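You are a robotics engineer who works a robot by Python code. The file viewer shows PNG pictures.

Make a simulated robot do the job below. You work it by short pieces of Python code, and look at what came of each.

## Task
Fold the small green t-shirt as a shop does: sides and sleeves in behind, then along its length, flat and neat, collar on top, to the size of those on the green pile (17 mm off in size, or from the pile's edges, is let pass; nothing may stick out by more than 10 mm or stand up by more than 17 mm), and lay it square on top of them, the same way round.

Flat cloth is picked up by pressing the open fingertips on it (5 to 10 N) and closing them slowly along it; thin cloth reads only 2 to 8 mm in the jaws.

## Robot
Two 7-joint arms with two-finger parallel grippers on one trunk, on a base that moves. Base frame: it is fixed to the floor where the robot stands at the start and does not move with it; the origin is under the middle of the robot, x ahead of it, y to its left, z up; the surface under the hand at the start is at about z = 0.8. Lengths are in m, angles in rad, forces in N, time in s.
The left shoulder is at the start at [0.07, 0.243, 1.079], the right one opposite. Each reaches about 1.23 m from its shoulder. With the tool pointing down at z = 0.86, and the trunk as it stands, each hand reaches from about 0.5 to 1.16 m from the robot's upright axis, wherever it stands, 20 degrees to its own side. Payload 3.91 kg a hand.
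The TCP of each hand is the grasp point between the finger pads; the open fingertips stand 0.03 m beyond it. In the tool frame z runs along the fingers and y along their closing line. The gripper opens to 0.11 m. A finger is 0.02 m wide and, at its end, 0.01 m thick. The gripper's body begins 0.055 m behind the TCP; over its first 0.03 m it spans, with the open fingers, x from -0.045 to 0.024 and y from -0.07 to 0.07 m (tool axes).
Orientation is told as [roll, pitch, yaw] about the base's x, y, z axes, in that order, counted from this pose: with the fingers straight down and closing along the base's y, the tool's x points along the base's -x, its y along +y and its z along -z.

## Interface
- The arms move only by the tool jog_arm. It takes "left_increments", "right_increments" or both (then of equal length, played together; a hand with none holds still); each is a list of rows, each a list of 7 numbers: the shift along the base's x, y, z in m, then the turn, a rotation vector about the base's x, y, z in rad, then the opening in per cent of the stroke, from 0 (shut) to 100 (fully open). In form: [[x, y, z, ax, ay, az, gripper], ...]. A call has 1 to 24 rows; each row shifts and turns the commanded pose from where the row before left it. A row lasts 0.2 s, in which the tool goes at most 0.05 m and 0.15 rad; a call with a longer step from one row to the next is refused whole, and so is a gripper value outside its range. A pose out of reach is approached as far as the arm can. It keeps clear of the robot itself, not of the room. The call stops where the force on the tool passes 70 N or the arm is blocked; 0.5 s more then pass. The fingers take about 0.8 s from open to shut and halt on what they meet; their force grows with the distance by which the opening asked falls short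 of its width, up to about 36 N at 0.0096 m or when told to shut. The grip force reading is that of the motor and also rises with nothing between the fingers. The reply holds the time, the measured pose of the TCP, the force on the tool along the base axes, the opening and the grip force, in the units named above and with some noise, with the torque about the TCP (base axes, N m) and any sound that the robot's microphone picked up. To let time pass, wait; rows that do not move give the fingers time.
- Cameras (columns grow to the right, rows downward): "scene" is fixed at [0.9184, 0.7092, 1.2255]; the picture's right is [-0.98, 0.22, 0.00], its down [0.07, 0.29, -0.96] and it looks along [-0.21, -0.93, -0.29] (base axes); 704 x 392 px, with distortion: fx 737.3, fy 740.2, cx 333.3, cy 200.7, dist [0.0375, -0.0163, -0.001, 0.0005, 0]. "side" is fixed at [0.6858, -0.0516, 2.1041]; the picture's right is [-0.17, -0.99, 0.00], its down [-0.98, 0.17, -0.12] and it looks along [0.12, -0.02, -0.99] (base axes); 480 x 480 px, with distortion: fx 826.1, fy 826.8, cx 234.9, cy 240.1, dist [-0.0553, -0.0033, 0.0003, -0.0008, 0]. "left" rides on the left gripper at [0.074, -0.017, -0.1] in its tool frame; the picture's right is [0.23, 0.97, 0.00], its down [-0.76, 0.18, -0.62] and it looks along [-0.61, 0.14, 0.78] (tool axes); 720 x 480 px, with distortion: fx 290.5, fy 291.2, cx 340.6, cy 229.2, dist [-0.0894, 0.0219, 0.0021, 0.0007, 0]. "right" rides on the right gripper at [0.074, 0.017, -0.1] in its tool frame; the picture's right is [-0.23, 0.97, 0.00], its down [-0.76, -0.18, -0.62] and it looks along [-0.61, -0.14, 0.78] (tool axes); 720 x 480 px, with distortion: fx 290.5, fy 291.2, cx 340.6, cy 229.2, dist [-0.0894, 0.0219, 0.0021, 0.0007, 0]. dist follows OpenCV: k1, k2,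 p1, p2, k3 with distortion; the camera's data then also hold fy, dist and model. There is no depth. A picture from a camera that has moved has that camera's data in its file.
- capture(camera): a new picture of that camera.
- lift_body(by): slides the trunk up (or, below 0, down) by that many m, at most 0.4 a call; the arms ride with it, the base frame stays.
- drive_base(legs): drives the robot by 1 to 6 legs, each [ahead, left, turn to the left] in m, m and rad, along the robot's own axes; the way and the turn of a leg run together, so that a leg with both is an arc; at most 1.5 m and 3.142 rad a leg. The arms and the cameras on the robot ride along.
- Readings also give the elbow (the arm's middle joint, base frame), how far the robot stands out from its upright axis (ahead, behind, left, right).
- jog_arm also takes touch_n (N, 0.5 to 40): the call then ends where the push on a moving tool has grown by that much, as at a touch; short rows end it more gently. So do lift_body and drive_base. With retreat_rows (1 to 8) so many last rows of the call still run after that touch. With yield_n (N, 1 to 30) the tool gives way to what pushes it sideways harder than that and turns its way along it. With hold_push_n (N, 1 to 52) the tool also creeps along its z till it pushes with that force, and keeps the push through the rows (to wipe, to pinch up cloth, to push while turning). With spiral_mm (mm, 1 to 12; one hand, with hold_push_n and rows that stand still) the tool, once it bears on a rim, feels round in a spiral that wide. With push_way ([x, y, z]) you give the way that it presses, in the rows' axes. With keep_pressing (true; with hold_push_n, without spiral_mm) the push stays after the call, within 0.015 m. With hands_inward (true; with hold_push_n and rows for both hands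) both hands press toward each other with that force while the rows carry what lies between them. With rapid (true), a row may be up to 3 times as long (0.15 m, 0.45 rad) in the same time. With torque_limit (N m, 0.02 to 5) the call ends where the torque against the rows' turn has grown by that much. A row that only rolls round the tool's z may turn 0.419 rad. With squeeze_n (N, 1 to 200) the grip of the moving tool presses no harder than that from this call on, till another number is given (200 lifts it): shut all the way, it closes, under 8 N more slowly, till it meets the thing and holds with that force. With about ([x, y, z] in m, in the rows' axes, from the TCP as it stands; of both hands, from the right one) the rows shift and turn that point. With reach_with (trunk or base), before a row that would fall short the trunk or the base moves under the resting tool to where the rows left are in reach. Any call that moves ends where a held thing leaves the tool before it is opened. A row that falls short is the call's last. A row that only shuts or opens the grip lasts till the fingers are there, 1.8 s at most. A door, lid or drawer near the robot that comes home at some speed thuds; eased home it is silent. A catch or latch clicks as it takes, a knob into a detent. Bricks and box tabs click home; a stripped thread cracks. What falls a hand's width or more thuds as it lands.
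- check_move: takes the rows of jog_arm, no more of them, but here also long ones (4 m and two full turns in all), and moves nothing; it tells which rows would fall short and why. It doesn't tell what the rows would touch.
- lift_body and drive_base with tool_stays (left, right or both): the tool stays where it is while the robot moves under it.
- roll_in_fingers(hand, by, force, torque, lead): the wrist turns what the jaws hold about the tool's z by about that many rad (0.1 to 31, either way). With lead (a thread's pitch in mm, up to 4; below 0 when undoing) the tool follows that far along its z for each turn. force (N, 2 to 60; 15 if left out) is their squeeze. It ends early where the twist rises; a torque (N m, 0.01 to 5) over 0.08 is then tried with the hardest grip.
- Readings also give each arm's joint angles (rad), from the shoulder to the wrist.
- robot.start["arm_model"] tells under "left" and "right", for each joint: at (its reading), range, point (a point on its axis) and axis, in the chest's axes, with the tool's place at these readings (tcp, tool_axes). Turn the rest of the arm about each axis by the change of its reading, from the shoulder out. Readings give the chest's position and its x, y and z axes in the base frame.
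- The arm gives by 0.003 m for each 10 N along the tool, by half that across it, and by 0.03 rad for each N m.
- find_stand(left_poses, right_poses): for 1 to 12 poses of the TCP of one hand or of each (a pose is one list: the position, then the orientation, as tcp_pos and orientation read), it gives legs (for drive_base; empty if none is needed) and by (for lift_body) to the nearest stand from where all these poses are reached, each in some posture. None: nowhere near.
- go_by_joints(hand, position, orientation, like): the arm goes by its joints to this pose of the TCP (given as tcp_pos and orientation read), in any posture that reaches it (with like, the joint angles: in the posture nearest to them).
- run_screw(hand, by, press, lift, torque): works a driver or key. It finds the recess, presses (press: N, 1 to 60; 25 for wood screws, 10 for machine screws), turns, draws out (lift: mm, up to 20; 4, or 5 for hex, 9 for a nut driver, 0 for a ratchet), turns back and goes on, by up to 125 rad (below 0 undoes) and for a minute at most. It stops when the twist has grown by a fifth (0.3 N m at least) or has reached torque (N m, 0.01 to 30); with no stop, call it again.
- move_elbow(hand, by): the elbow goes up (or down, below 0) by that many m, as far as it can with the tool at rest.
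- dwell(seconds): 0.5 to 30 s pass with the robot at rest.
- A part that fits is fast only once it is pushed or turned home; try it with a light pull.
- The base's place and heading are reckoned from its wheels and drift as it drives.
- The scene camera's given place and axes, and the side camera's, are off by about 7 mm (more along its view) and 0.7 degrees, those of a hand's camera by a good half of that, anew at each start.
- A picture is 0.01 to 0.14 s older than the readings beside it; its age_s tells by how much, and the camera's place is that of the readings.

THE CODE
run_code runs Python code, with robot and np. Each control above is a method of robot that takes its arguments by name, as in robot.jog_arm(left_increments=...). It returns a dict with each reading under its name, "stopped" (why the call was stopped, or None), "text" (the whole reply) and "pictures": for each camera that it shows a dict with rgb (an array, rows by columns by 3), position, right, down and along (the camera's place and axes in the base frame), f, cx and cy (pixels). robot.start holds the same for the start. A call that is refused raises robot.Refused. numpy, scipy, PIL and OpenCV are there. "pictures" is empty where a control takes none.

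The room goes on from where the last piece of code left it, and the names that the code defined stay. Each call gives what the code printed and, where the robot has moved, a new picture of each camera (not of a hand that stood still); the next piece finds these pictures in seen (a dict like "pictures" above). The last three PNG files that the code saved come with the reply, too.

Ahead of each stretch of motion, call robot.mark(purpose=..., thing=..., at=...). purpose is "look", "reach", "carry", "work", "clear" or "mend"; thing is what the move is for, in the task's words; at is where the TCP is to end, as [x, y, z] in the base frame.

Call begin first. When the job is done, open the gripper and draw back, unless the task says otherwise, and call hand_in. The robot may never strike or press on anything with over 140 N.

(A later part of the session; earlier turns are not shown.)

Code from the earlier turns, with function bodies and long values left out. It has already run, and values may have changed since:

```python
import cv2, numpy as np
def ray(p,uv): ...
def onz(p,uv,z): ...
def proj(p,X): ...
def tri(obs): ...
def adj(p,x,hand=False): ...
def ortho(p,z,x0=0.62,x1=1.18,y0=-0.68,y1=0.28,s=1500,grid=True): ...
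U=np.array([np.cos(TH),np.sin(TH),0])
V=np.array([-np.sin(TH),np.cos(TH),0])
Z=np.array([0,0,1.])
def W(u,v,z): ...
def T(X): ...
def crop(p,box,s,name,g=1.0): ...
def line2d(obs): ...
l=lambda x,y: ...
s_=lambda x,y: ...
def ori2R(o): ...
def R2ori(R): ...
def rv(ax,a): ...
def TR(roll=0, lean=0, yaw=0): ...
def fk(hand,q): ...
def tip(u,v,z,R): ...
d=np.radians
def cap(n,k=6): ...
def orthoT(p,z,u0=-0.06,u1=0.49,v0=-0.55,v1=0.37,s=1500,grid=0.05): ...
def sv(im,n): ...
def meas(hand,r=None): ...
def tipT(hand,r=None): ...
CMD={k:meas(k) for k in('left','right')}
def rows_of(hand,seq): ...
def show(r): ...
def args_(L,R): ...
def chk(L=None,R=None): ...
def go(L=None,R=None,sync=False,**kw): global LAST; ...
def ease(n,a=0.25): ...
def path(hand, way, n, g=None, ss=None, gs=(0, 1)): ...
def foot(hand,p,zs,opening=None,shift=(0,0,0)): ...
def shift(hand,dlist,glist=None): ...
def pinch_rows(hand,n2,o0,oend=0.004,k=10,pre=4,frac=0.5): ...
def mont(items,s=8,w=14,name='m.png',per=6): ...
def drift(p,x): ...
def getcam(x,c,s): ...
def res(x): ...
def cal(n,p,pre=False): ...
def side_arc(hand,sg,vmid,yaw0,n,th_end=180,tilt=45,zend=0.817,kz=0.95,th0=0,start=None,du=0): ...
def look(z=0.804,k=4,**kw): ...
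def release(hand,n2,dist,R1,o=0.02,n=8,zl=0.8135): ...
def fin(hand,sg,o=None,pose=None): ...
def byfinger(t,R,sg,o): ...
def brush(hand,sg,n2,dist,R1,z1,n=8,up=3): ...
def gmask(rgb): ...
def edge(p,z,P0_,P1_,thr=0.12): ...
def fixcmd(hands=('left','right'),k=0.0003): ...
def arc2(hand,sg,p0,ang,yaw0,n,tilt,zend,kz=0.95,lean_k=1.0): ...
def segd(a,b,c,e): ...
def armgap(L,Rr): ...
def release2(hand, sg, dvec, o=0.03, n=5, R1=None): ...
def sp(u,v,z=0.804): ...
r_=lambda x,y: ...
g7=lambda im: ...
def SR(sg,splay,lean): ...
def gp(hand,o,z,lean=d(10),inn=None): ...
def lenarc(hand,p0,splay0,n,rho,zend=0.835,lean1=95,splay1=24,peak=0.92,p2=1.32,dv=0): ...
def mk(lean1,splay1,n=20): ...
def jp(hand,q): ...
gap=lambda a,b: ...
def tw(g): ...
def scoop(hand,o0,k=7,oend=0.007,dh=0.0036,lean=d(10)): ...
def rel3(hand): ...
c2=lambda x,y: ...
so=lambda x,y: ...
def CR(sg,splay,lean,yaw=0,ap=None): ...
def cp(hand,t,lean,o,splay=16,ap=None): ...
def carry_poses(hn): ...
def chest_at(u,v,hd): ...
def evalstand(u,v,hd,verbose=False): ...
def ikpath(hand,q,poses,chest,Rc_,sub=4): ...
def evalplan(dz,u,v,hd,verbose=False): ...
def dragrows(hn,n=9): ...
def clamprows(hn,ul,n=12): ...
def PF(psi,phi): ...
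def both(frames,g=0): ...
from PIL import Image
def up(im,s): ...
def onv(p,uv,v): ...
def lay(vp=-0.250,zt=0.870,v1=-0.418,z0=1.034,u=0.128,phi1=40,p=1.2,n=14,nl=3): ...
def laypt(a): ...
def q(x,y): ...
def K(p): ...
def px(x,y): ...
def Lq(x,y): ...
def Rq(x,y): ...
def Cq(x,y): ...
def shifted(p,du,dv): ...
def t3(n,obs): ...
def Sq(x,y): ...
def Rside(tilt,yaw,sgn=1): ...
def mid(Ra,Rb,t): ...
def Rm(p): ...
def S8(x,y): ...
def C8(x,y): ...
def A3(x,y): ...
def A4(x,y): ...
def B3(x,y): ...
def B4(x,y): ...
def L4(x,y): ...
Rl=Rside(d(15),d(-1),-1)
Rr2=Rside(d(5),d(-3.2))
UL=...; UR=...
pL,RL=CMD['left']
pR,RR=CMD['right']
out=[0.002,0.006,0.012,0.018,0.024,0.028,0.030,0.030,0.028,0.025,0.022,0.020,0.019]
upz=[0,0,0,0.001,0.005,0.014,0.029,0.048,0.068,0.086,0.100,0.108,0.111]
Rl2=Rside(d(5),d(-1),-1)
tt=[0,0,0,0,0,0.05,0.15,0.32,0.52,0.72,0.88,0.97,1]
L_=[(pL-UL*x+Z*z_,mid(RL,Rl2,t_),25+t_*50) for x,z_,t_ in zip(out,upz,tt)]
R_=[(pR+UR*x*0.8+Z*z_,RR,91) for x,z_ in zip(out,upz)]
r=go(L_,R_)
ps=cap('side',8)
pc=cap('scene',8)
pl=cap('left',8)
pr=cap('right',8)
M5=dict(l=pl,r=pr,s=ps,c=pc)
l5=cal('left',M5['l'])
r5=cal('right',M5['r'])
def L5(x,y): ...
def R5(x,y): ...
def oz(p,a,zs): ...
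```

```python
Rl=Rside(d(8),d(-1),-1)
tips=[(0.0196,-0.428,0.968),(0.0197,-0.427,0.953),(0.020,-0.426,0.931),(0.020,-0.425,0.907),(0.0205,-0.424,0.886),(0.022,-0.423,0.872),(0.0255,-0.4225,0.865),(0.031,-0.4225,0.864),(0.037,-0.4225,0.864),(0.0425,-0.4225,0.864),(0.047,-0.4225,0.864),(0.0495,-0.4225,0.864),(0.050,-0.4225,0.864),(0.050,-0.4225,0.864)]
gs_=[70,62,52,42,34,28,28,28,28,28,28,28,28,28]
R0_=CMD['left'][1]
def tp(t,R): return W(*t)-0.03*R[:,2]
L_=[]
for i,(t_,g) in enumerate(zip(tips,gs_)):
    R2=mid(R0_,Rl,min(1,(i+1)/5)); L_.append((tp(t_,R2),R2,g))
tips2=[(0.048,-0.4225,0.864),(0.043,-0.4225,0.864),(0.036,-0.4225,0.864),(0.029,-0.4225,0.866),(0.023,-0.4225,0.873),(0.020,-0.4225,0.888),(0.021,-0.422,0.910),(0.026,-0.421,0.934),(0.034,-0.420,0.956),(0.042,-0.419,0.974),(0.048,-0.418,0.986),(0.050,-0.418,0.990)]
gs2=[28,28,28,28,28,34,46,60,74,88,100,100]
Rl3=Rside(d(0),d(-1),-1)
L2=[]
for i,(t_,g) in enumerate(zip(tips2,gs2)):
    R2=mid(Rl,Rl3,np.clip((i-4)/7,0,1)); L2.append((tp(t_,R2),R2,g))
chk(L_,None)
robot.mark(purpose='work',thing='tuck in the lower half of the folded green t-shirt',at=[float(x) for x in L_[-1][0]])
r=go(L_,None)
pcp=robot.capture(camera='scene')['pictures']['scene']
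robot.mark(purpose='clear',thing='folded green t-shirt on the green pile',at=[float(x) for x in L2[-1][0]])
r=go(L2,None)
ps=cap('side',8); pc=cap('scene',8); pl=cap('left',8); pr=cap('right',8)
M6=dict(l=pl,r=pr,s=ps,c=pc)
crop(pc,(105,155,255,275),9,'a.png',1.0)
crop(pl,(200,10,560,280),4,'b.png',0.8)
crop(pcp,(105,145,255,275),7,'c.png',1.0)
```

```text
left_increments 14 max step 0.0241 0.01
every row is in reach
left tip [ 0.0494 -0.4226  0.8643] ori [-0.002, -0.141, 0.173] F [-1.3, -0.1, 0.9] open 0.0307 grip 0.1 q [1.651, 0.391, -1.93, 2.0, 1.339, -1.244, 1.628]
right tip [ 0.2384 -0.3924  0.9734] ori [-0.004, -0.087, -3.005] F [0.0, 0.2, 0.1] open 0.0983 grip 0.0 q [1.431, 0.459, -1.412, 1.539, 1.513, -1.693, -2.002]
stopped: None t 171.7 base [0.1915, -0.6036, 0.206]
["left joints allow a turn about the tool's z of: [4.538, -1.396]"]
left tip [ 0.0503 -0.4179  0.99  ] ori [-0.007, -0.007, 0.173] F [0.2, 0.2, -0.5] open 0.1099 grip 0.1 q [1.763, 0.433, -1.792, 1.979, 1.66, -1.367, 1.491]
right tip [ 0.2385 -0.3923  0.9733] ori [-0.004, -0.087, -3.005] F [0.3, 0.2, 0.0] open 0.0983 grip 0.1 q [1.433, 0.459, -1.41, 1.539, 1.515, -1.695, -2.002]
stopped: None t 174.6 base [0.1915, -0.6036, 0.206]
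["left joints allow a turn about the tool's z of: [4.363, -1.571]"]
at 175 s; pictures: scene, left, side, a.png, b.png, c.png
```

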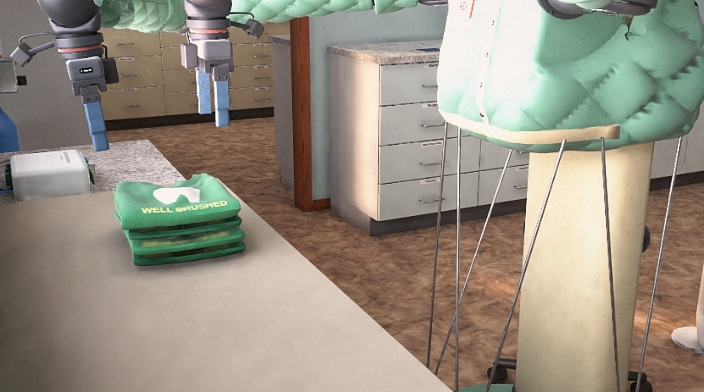

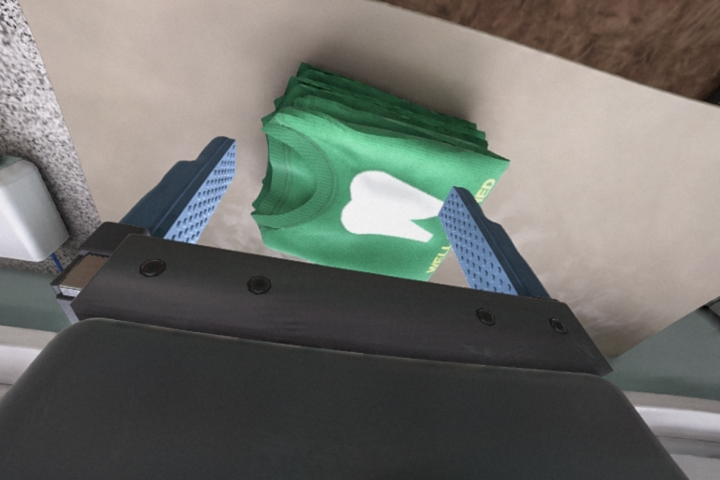

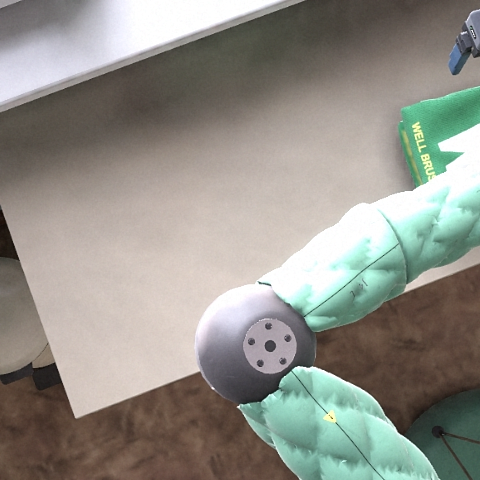

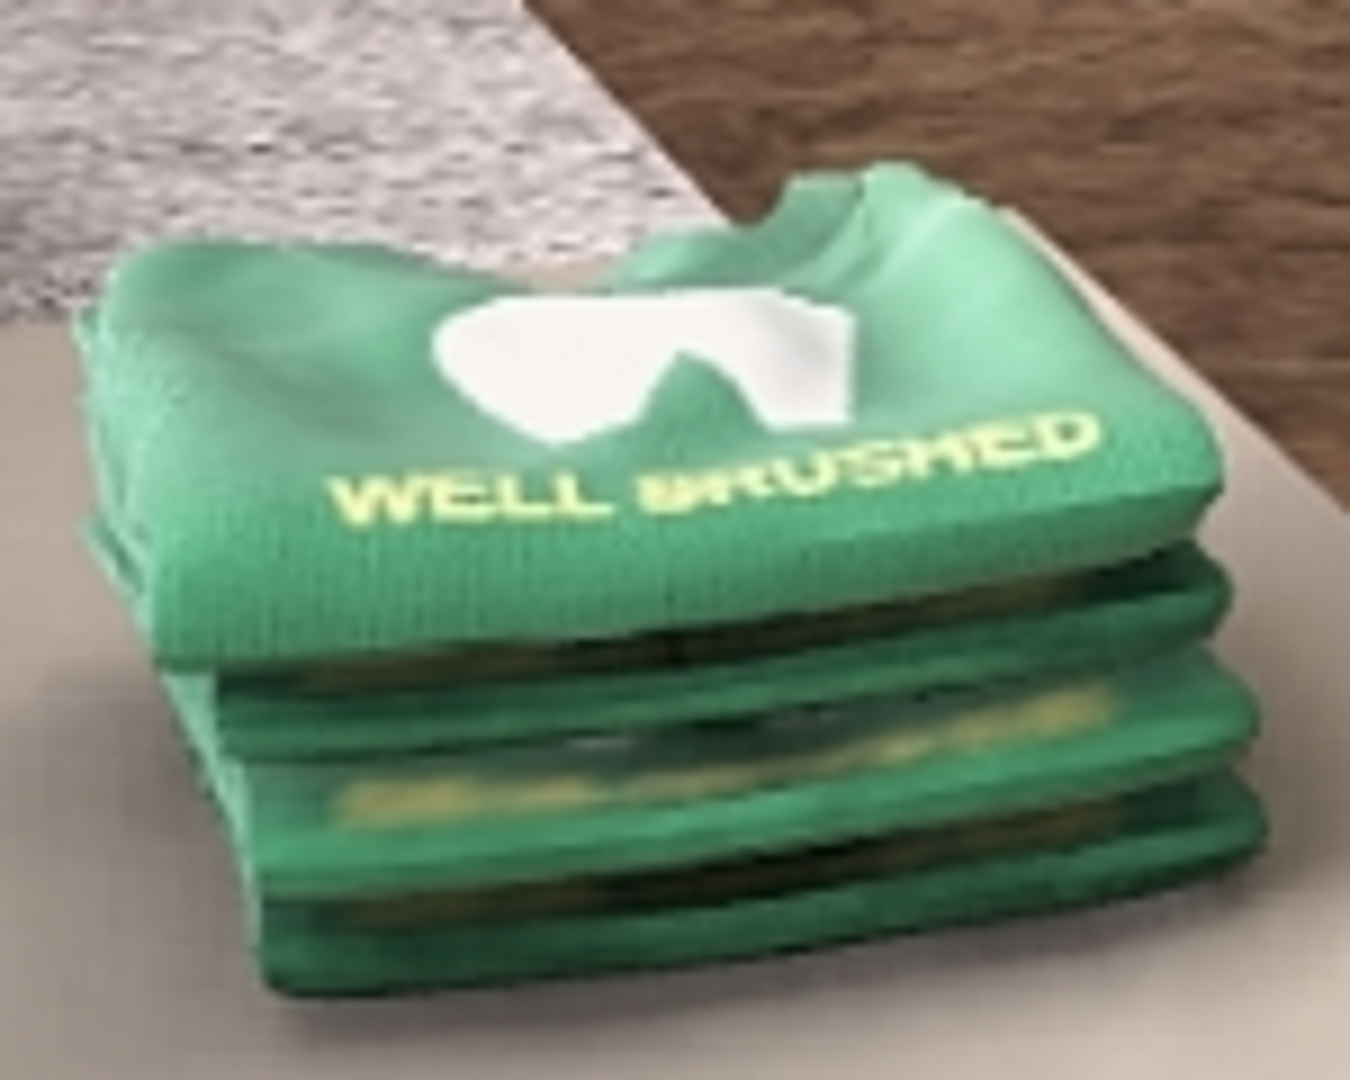

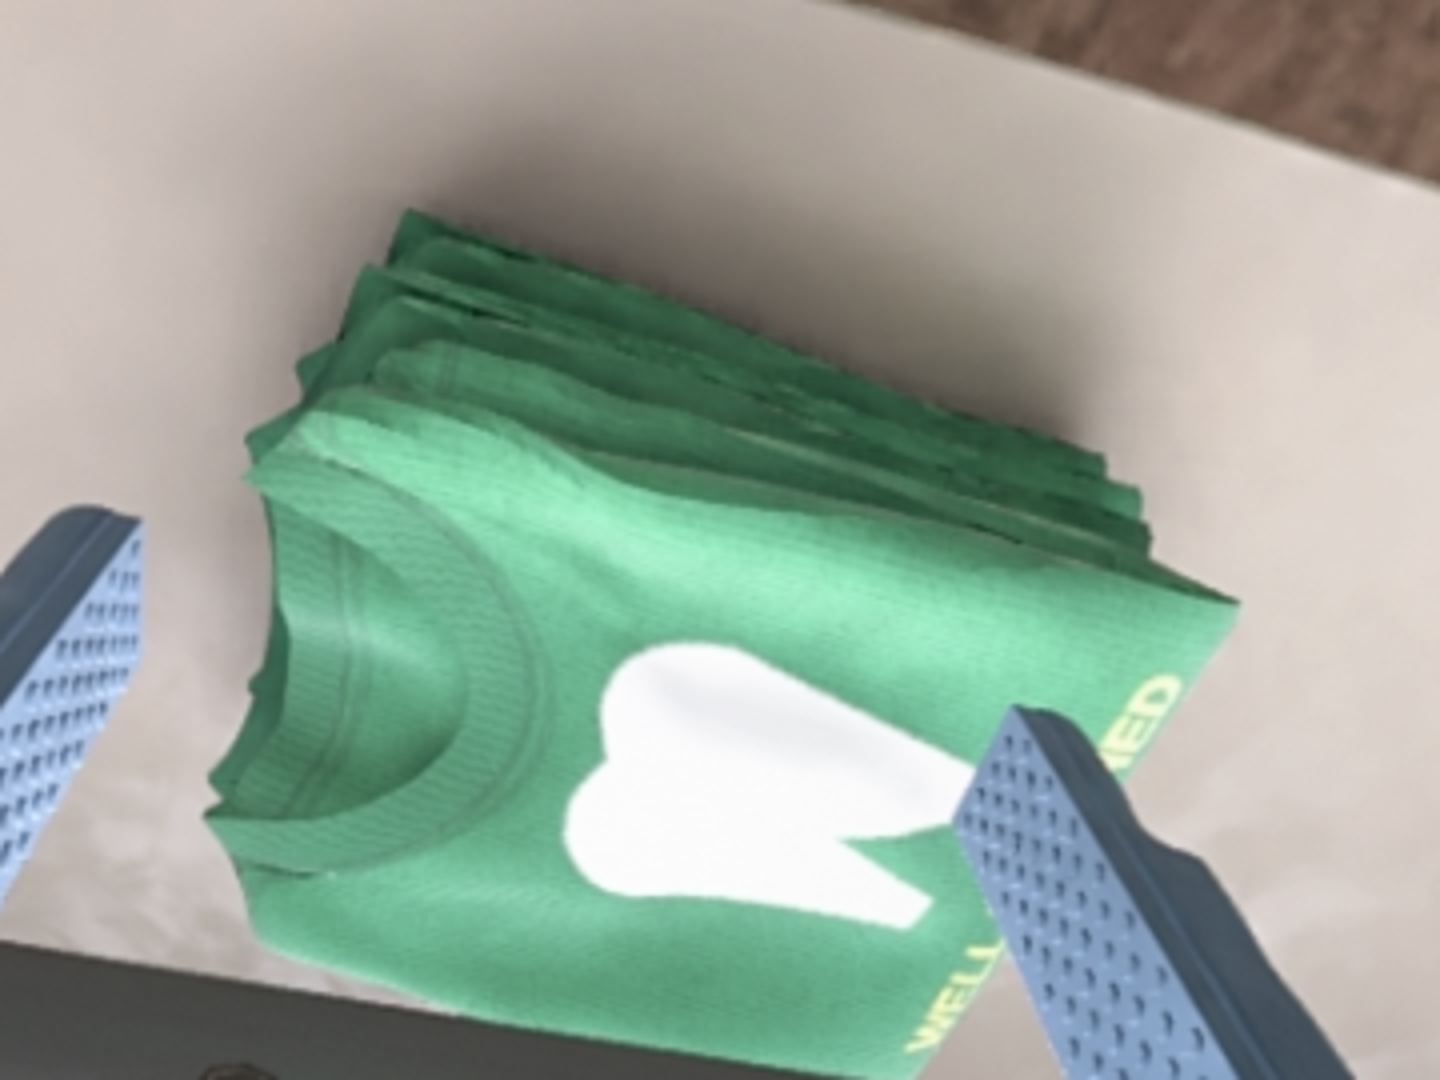

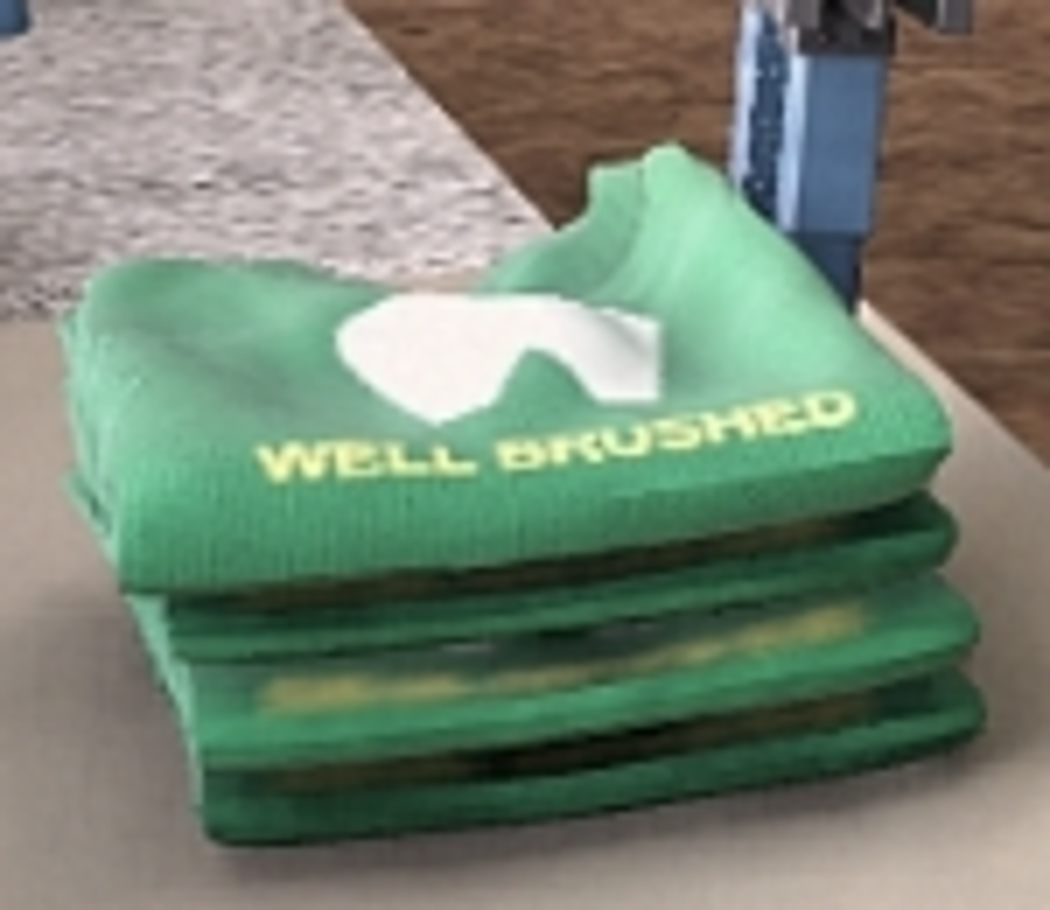

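```python
l6=cal('left',M6['l']); r6=cal('right',M6['r']); c6=shifted(cal('scene',M6['c']),-0.004,0.004)
print(T(l6['position']),T(r6['position']))
def L6(x,y): return (200+(x+0.5)/4-0.5,10+(y+0.5)/4-0.5)
print('lower near')
for a in [(378,362),(445,340),(530,355),(600,388),(680,412),(780,440),(900,482),(1145,558)]: print(oz(l6,L6(*a),(0.866,0.872)))
print('upper near')
for a in [(335,392),(400,392),(490,415),(590,450),(720,472),(880,510),(1050,553),(1238,602)]: print(oz(l6,L6(*a),(0.877,0.883)))
print('pile near top')
for a in [(400,298),(1150,527)]: print(oz(l6,L6(*a),(0.853,)))
print('pile3',oz(l6,L6(410,210),(0.806,)),oz(l6,L6(1105,455),(0.812,)),'pile2',oz(l6,L6(368,266),(0.826,)),oz(l6,L6(1140,488),(0.833,)))
crop(M6['r'],(170,30,530,280),4,'c.png',1.0)
crop(M6['l'],(255,70,385,160),11,'a.png',0.7)
im_=[orthoT(p,0.878,u0=0.0,u1=0.27,v0=-0.53,v1=-0.23,s=2600,grid=0.02) for p in (l6,r6)]
Image.fromarray(np.hstack(im_)).save('b.png')
```

```text
[-0.0193 -0.4347  1.1198] [ 0.3219 -0.4158  1.0988]
lower near
[[0.052, -0.4608, 0.866], [0.0503, -0.4602, 0.872]]
[[0.0448, -0.4477, 0.866], [0.0433, -0.4474, 0.872]]
[[0.0441, -0.4299, 0.866], [0.0426, -0.43, 0.872]]
[[0.0476, -0.414, 0.866], [0.046, -0.4145, 0.872]]
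[[0.0488, -0.3961, 0.866], [0.0472, -0.3971, 0.872]]
[[0.0498, -0.3733, 0.866], [0.0482, -0.3748, 0.872]]
[[0.0527, -0.3442, 0.866], [0.051, -0.3464, 0.872]]
[[0.0561, -0.2811, 0.866], [0.0543, -0.2847, 0.872]]
upper near
[[0.0566, -0.4676, 0.877], [0.0547, -0.4668, 0.883]]
[[0.0539, -0.4546, 0.877], [0.0521, -0.4541, 0.883]]
[[0.0548, -0.4358, 0.877], [0.053, -0.4357, 0.883]]
[[0.0576, -0.4141, 0.877], [0.0557, -0.4146, 0.883]]
[[0.0562, -0.3862, 0.877], [0.0543, -0.3874, 0.883]]
[[0.0564, -0.3501, 0.877], [0.0545, -0.3522, 0.883]]
[[0.0568, -0.3094, 0.877], [0.055, -0.3125, 0.883]]
[[0.0573, -0.2609, 0.877], [0.0554, -0.2652, 0.883]]
pile near top
[[0.0414, -0.4592, 0.853]]
[[0.0524, -0.276, 0.853]]
pile3 [[0.0314, -0.4639, 0.806]] [[0.0479, -0.2737, 0.812]] pile2 [[0.042, -0.47, 0.826]] [[0.0489, -0.2718, 0.833]]
at 175 s; pictures: c.png, a.png, b.png
```

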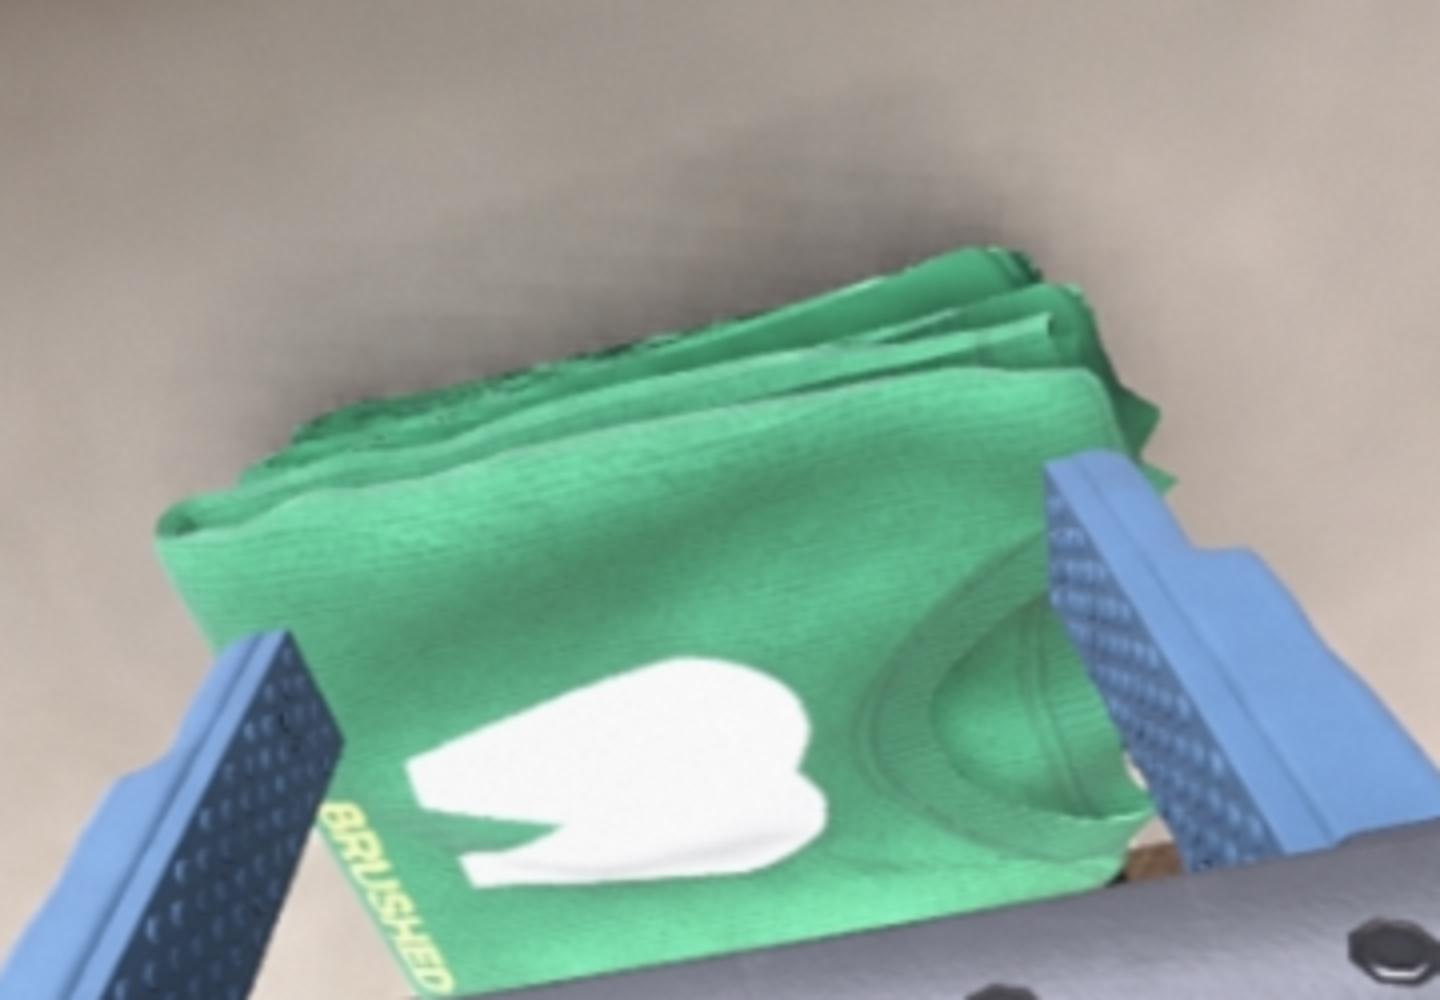

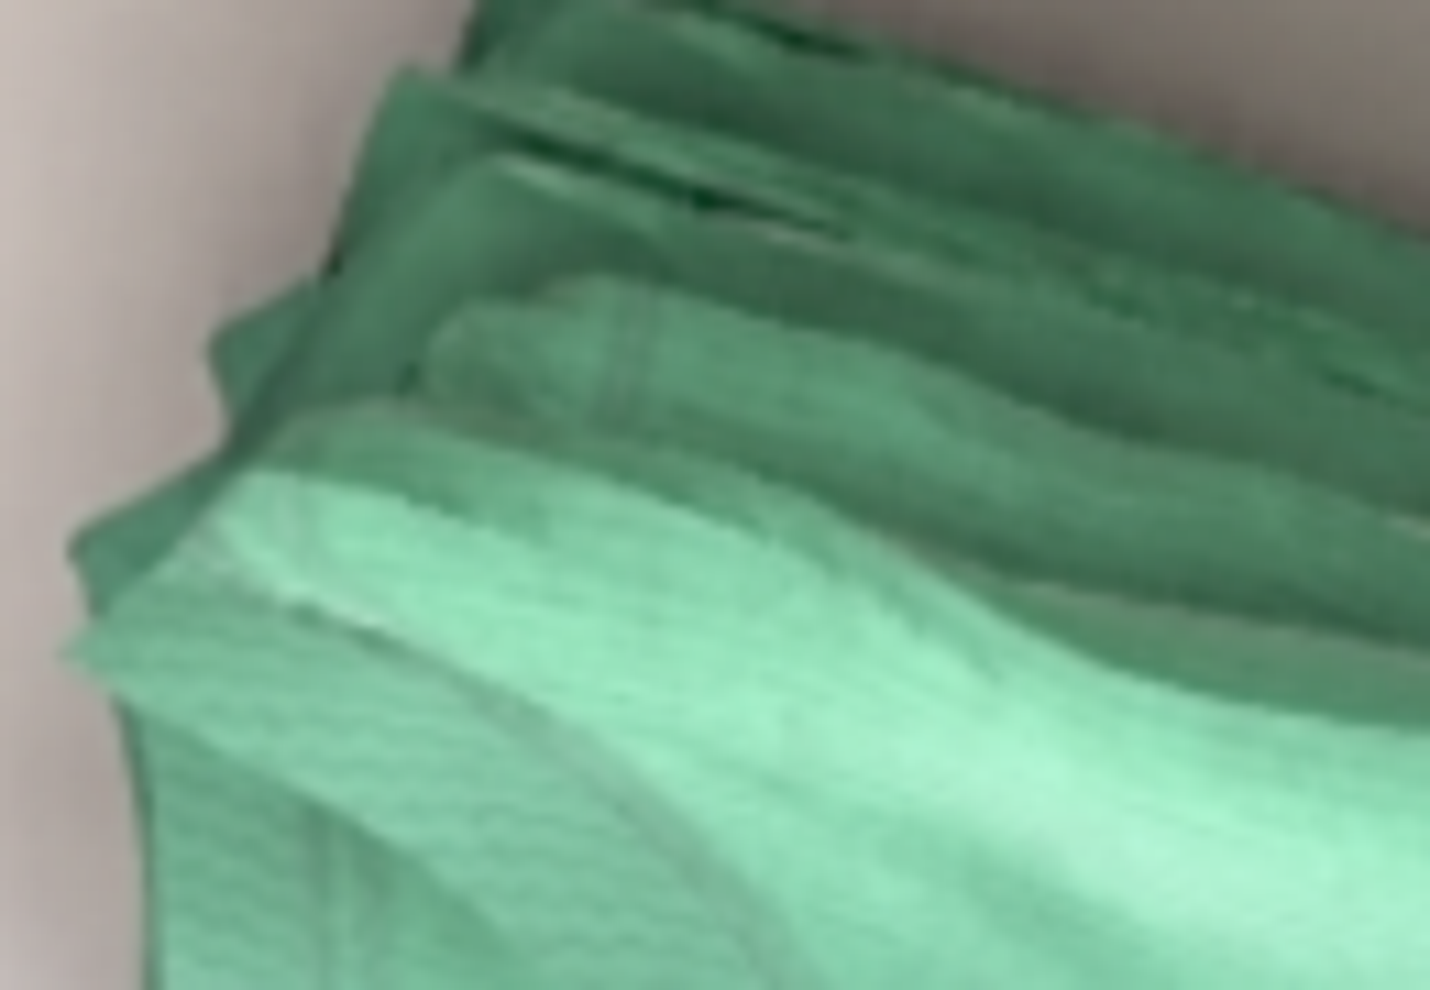

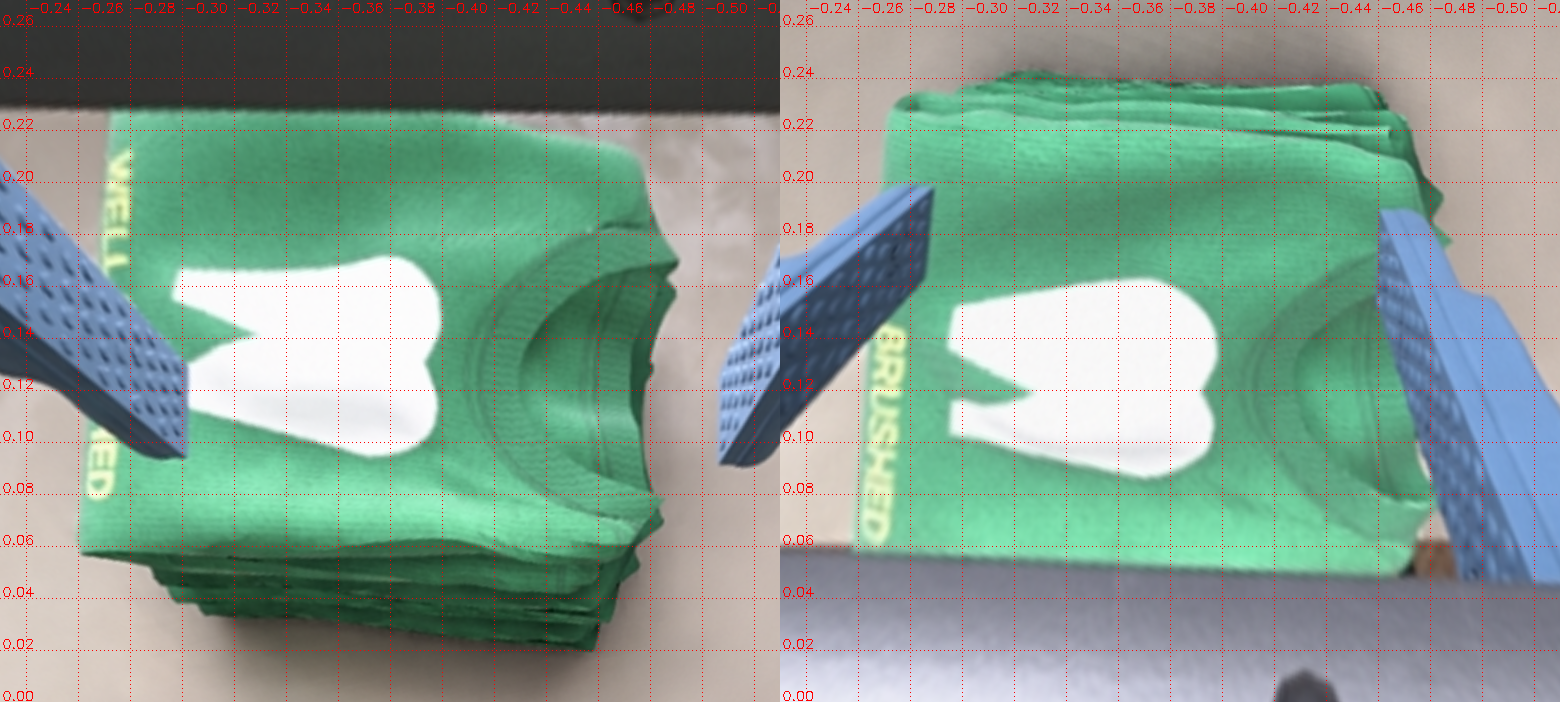

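```python
Rl=Rside(d(7),d(-1),-1)
vv=-0.436; zz=0.866
tips=[(0.047,-0.420,0.982),(0.041,-0.423,0.966),(0.034,-0.427,0.943),(0.028,-0.431,0.917),(0.0245,-0.434,0.893),(0.0245,vv,0.876),(0.028,vv,0.8675),(0.034,vv,zz),(0.041,vv,zz),(0.047,vv,zz),(0.052,vv,zz),(0.055,vv,zz),(0.056,vv,zz),(0.056,vv,zz)]
gs_=[92,78,60,42,26,15,12,12,12,12,12,12,12,12]
R0_=CMD['left'][1]
L_=[]
for i,(t_,g) in enumerate(zip(tips,gs_)):
    R2=mid(R0_,Rl,min(1,(i+1)/5)); L_.append((tp(t_,R2),R2,g))
tips2=[(0.054,vv,zz),(0.048,vv,zz),(0.040,vv,zz),(0.032,vv,0.867),(0.026,vv,0.874),(0.023,vv,0.889),(0.025,vv,0.911),(0.033,vv,0.935),(0.046,vv,0.957),(0.061,vv,0.975),(0.073,vv,0.987),(0.078,vv,0.991)]
gs2=[12,12,12,12,12,24,40,56,72,88,100,100]
Rl3=Rside(d(-6),d(-1),-1)
L2=[]
for i,(t_,g) in enumerate(zip(tips2,gs2)):
    R2=mid(Rl,Rl3,np.clip((i-4)/7,0,1)); L2.append((tp(t_,R2),R2,g))
chk(L_,None); armgap(L2,[(CMD['right'][0],CMD['right'][1],91)]*len(L2))
robot.mark(purpose='work',thing='tuck in the lower half of the folded green t-shirt',at=[float(x) for x in L_[-1][0]])
r=go(L_,None)
pcp=robot.capture(camera='scene')['pictures']['scene']
robot.mark(purpose='clear',thing='folded green t-shirt on the green pile',at=[float(x) for x in L2[-1][0]])
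r=go(L2,None)
ps=cap('side',8); pc=cap('scene',8); pl=cap('left',8); pr=cap('right',8)
M7=dict(l=pl,r=pr,s=ps,c=pc)
crop(pc,(105,155,255,275),9,'a.png',1.0)
crop(pl,(220,0,580,270),4,'b.png',0.8)
crop(pcp,(105,145,255,275),7,'c.png',1.0)
```

```text
left_increments 14 max step 0.0272 0.024
every row is in reach
left margin [0.57 0.55 0.54 0.52 0.5  0.5  0.51 0.54 0.58 0.58 0.57 0.56] [ 1.69  0.38 -1.74  1.82  1.75 -1.45  1.38]
right margin [0.39 0.44 0.47 0.49 0.51 0.52 0.53 0.53 0.53 0.54 0.54 0.54] [ 1.65  0.45 -1.75  1.51  1.73 -1.47 -2.03]
gap [0.201 0.209 0.218 0.225 0.227 0.216 0.2   0.179 0.156 0.135 0.118 0.108]
left tip [ 0.0566 -0.4361  0.8662] ori [-0.003, -0.127, 0.175] F [-0.1, 0.1, -0.1] open 0.0129 grip 0.1 q [1.649, 0.367, -1.918, 1.965, 1.368, -1.246, 1.611]
right tip [ 0.2384 -0.3926  0.9735] ori [-0.004, -0.087, -3.004] F [0.1, 0.3, 0.1] open 0.0983 grip 0.1 q [1.431, 0.459, -1.41, 1.539, 1.513, -1.693, -2.002]
stopped: None t 177.5 base [0.1915, -0.6036, 0.206]
["left joints allow a turn about the tool's z of: [4.538, -1.396]"]
left tip [ 0.078  -0.4363  0.9912] ori [-0.005, 0.105, 0.173] F [0.1, 0.3, -0.6] open 0.1096 grip 0.1 q [1.742, 0.384, -1.778, 1.845, 1.782, -1.403, 1.386]
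right tip [ 0.2386 -0.3927  0.973 ] ori [-0.004, -0.087, -3.005] F [0.1, 0.2, 0.2] open 0.0983 grip 0.1 q [1.433, 0.459, -1.41, 1.541, 1.515, -1.695, -2.002]
stopped: None t 180.3 base [0.1915, -0.6036, 0.206]
["left joints allow a turn about the tool's z of: [4.363, -2.094]"]
at 180 s; pictures: scene, left, side, a.png, b.png, c.png
```

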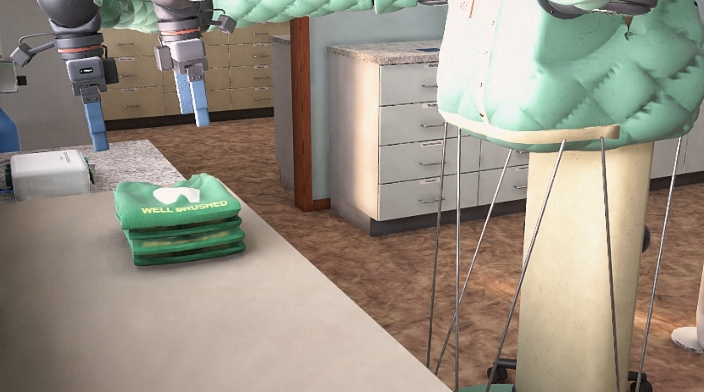

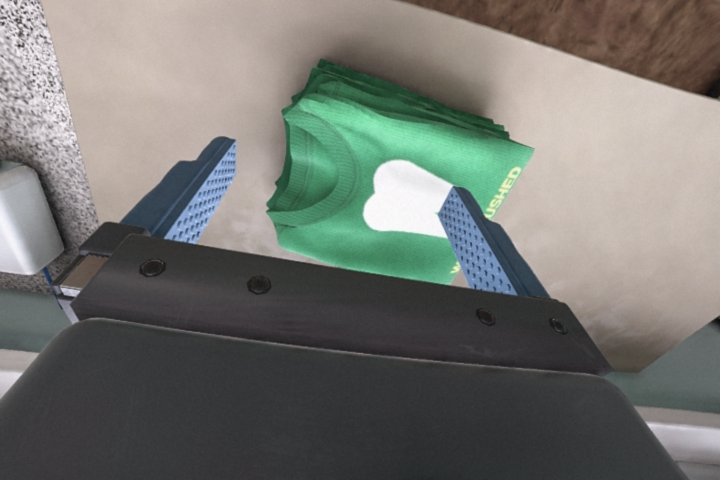

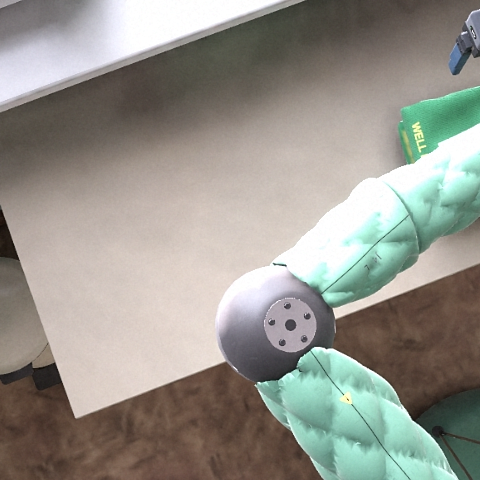

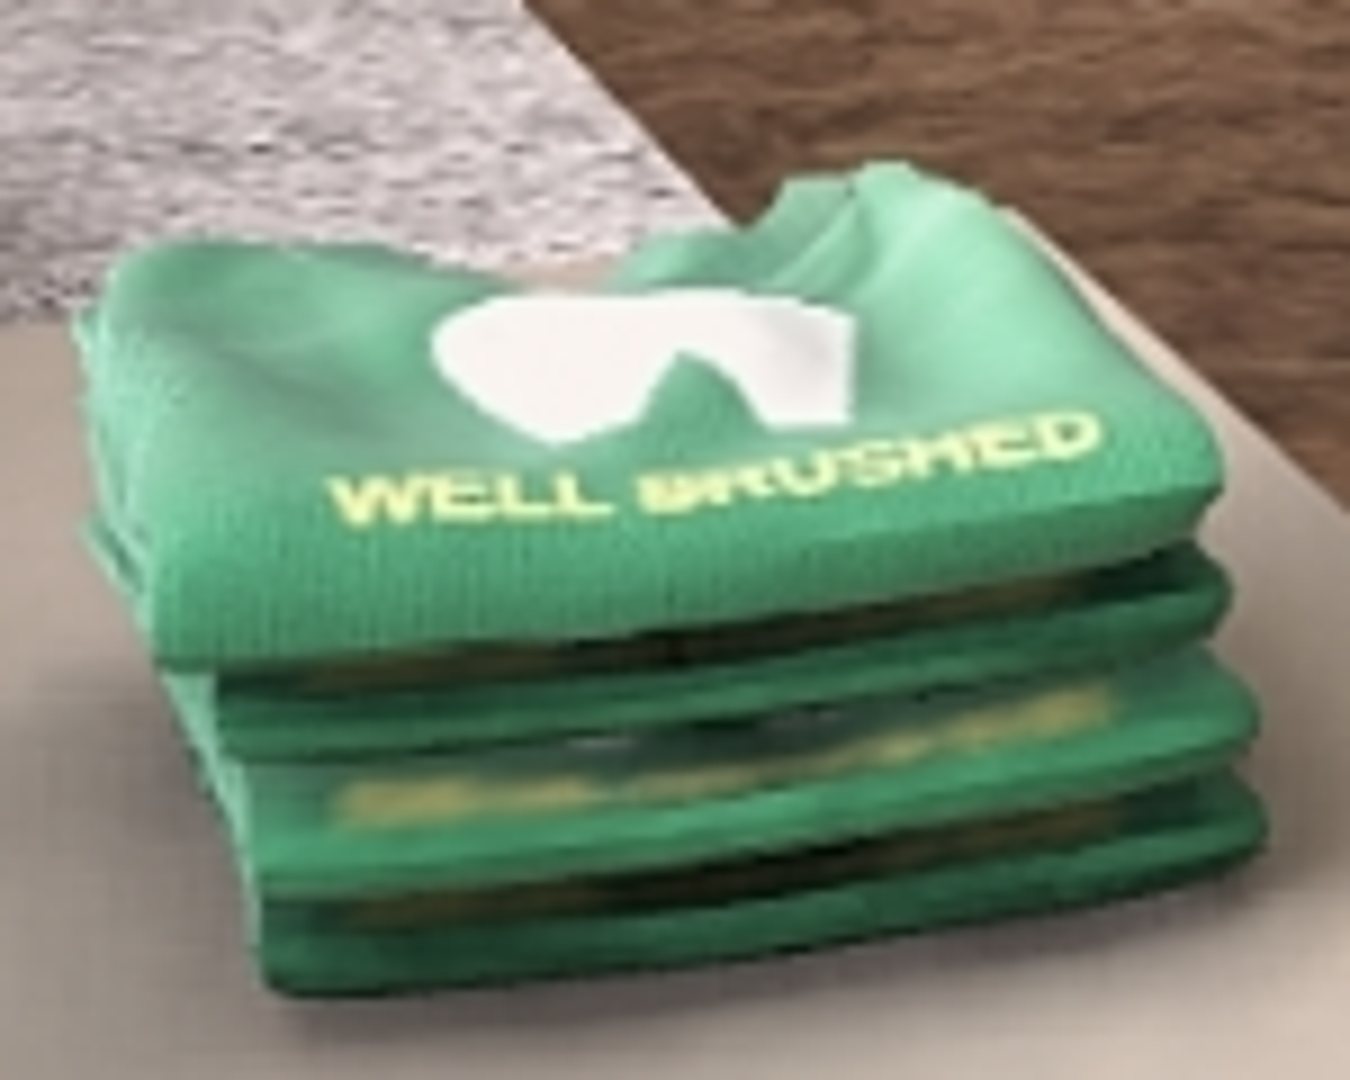

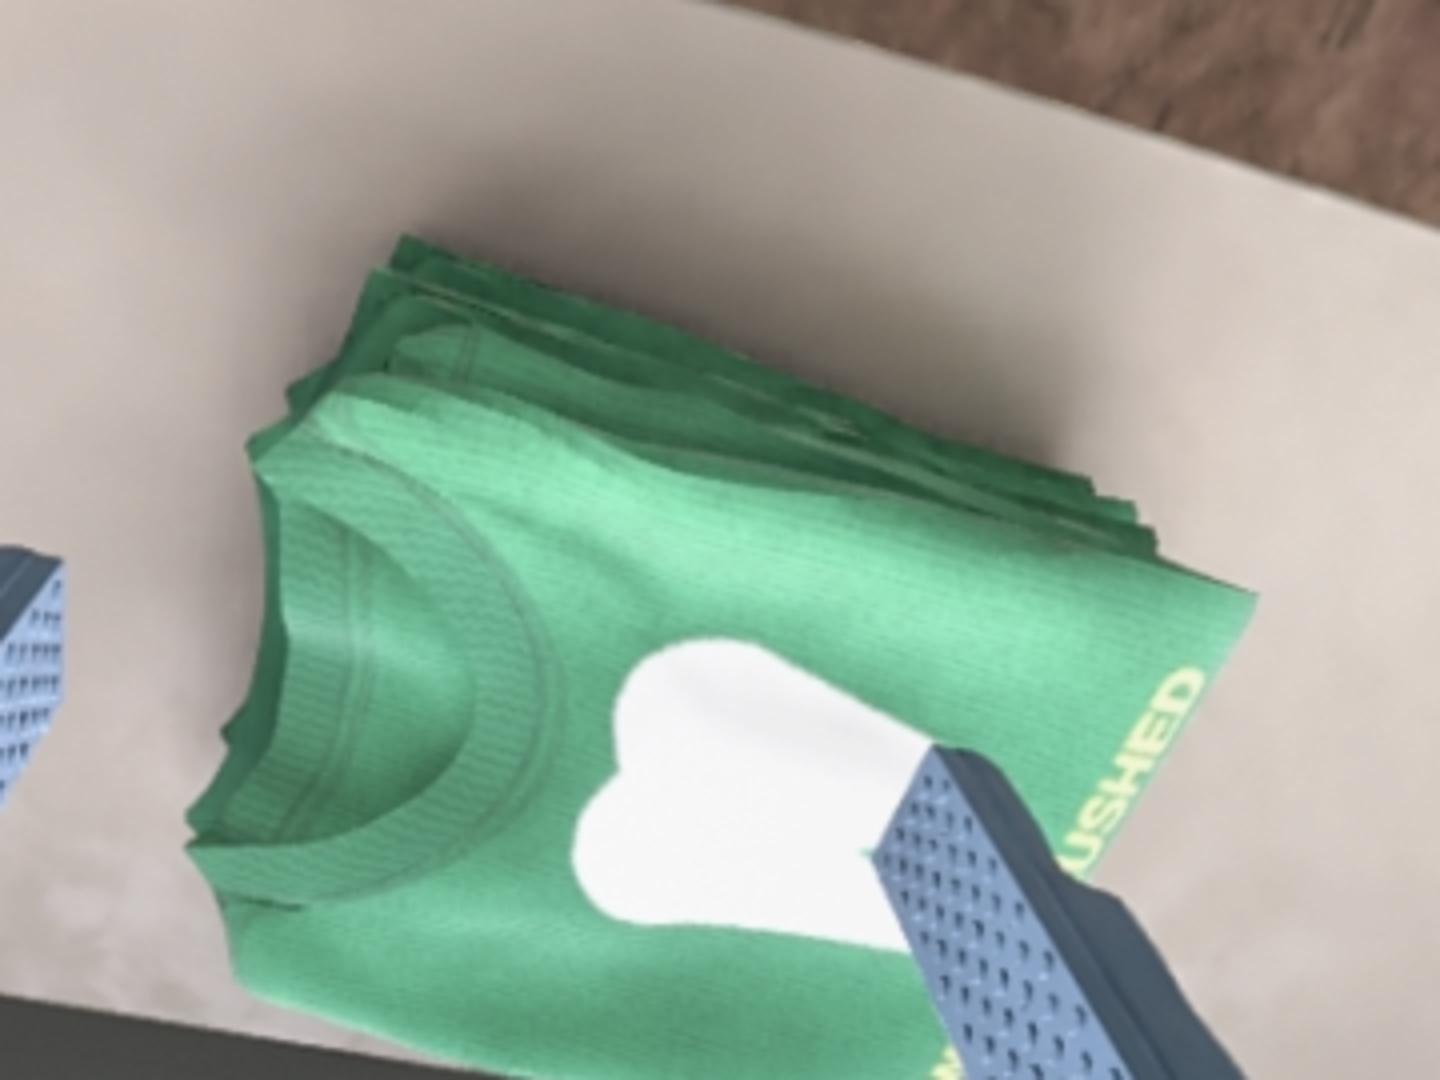

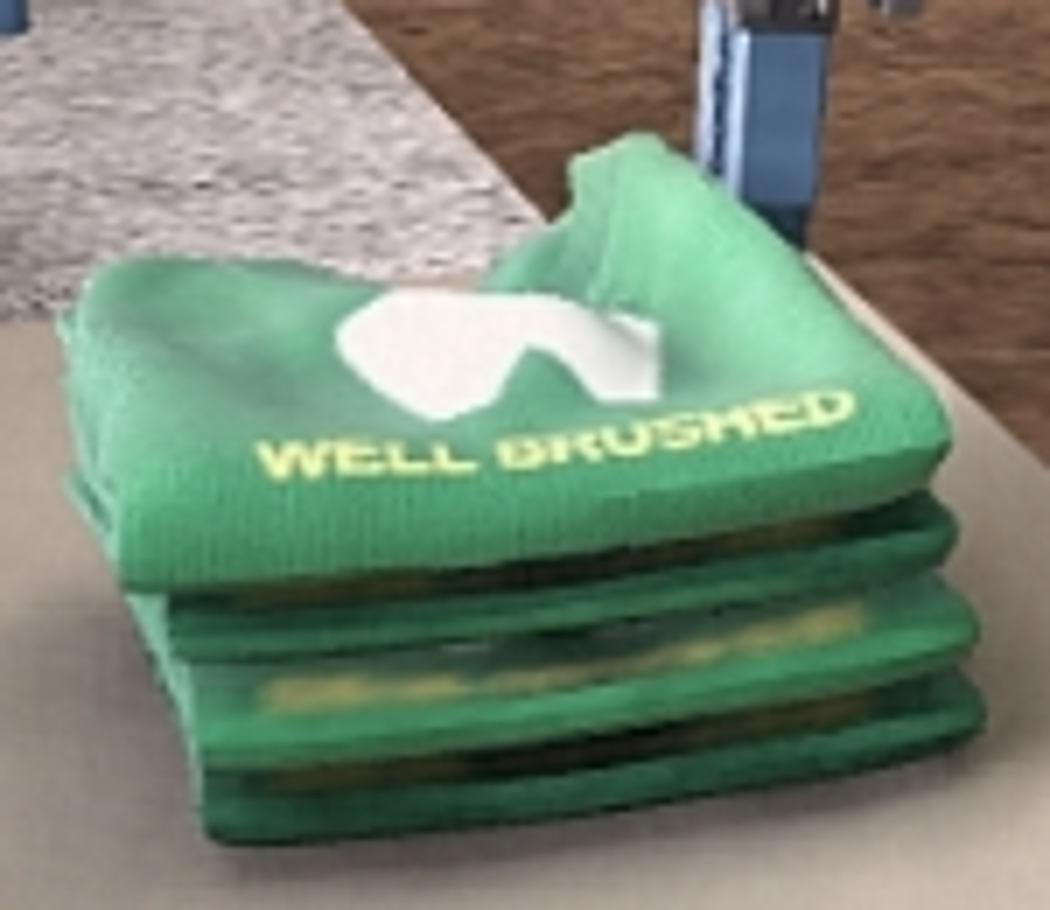

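```python
l7=cal('left',M7['l']); print(T(l7['position']))
def L7(x,y): return (220+(x+0.5)/4-0.5,(y+0.5)/4-0.5)
print('lower near')
for a in [(400,340),(440,325),(475,323),(530,342),(590,372),(680,395),(780,425),(900,478),(1158,555)]: print(oz(l7,L7(*a),(0.866,0.872)))
print('upper near')
for a in [(345,378),(410,373),(490,385),(590,425),(720,455),(880,492),(1050,540),(1257,594)]: print(oz(l7,L7(*a),(0.877,0.883)))
print('pile near top')
for a in [(410,293),(1155,530)]: print(oz(l7,L7(*a),(0.853,)))
crop(M7['l'],(280,62,410,152),11,'a.png',0.7)
```

```text
[ 0.0231 -0.4534  1.1278]
lower near
[[0.0497, -0.4601, 0.866], [0.0491, -0.46, 0.872]]
[[0.0452, -0.4526, 0.866], [0.0447, -0.4526, 0.872]]
[[0.0434, -0.4456, 0.866], [0.0429, -0.4458, 0.872]]
[[0.0446, -0.4337, 0.866], [0.0441, -0.4342, 0.872]]
[[0.0477, -0.4201, 0.866], [0.0471, -0.4209, 0.872]]
[[0.048, -0.4003, 0.866], [0.0474, -0.4015, 0.872]]
[[0.0491, -0.3774, 0.866], [0.0485, -0.3791, 0.872]]
[[0.0537, -0.3475, 0.866], [0.053, -0.3499, 0.872]]
[[0.0557, -0.2809, 0.866], [0.055, -0.2848, 0.872]]
upper near
[[0.0578, -0.4694, 0.877], [0.057, -0.469, 0.883]]
[[0.0543, -0.4568, 0.877], [0.0535, -0.4567, 0.883]]
[[0.0533, -0.4406, 0.877], [0.0525, -0.4409, 0.883]]
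[[0.0566, -0.419, 0.877], [0.0558, -0.4198, 0.883]]
[[0.0565, -0.391, 0.877], [0.0557, -0.3924, 0.883]]
[[0.0562, -0.3551, 0.877], [0.0554, -0.3574, 0.883]]
[[0.0571, -0.314, 0.877], [0.0563, -0.3174, 0.883]]
[[0.0569, -0.2604, 0.877], [0.0561, -0.265, 0.883]]
pile near top
[[0.0414, -0.46, 0.853]]
[[0.052, -0.276, 0.853]]
at 180 s; pictures: a.png
```

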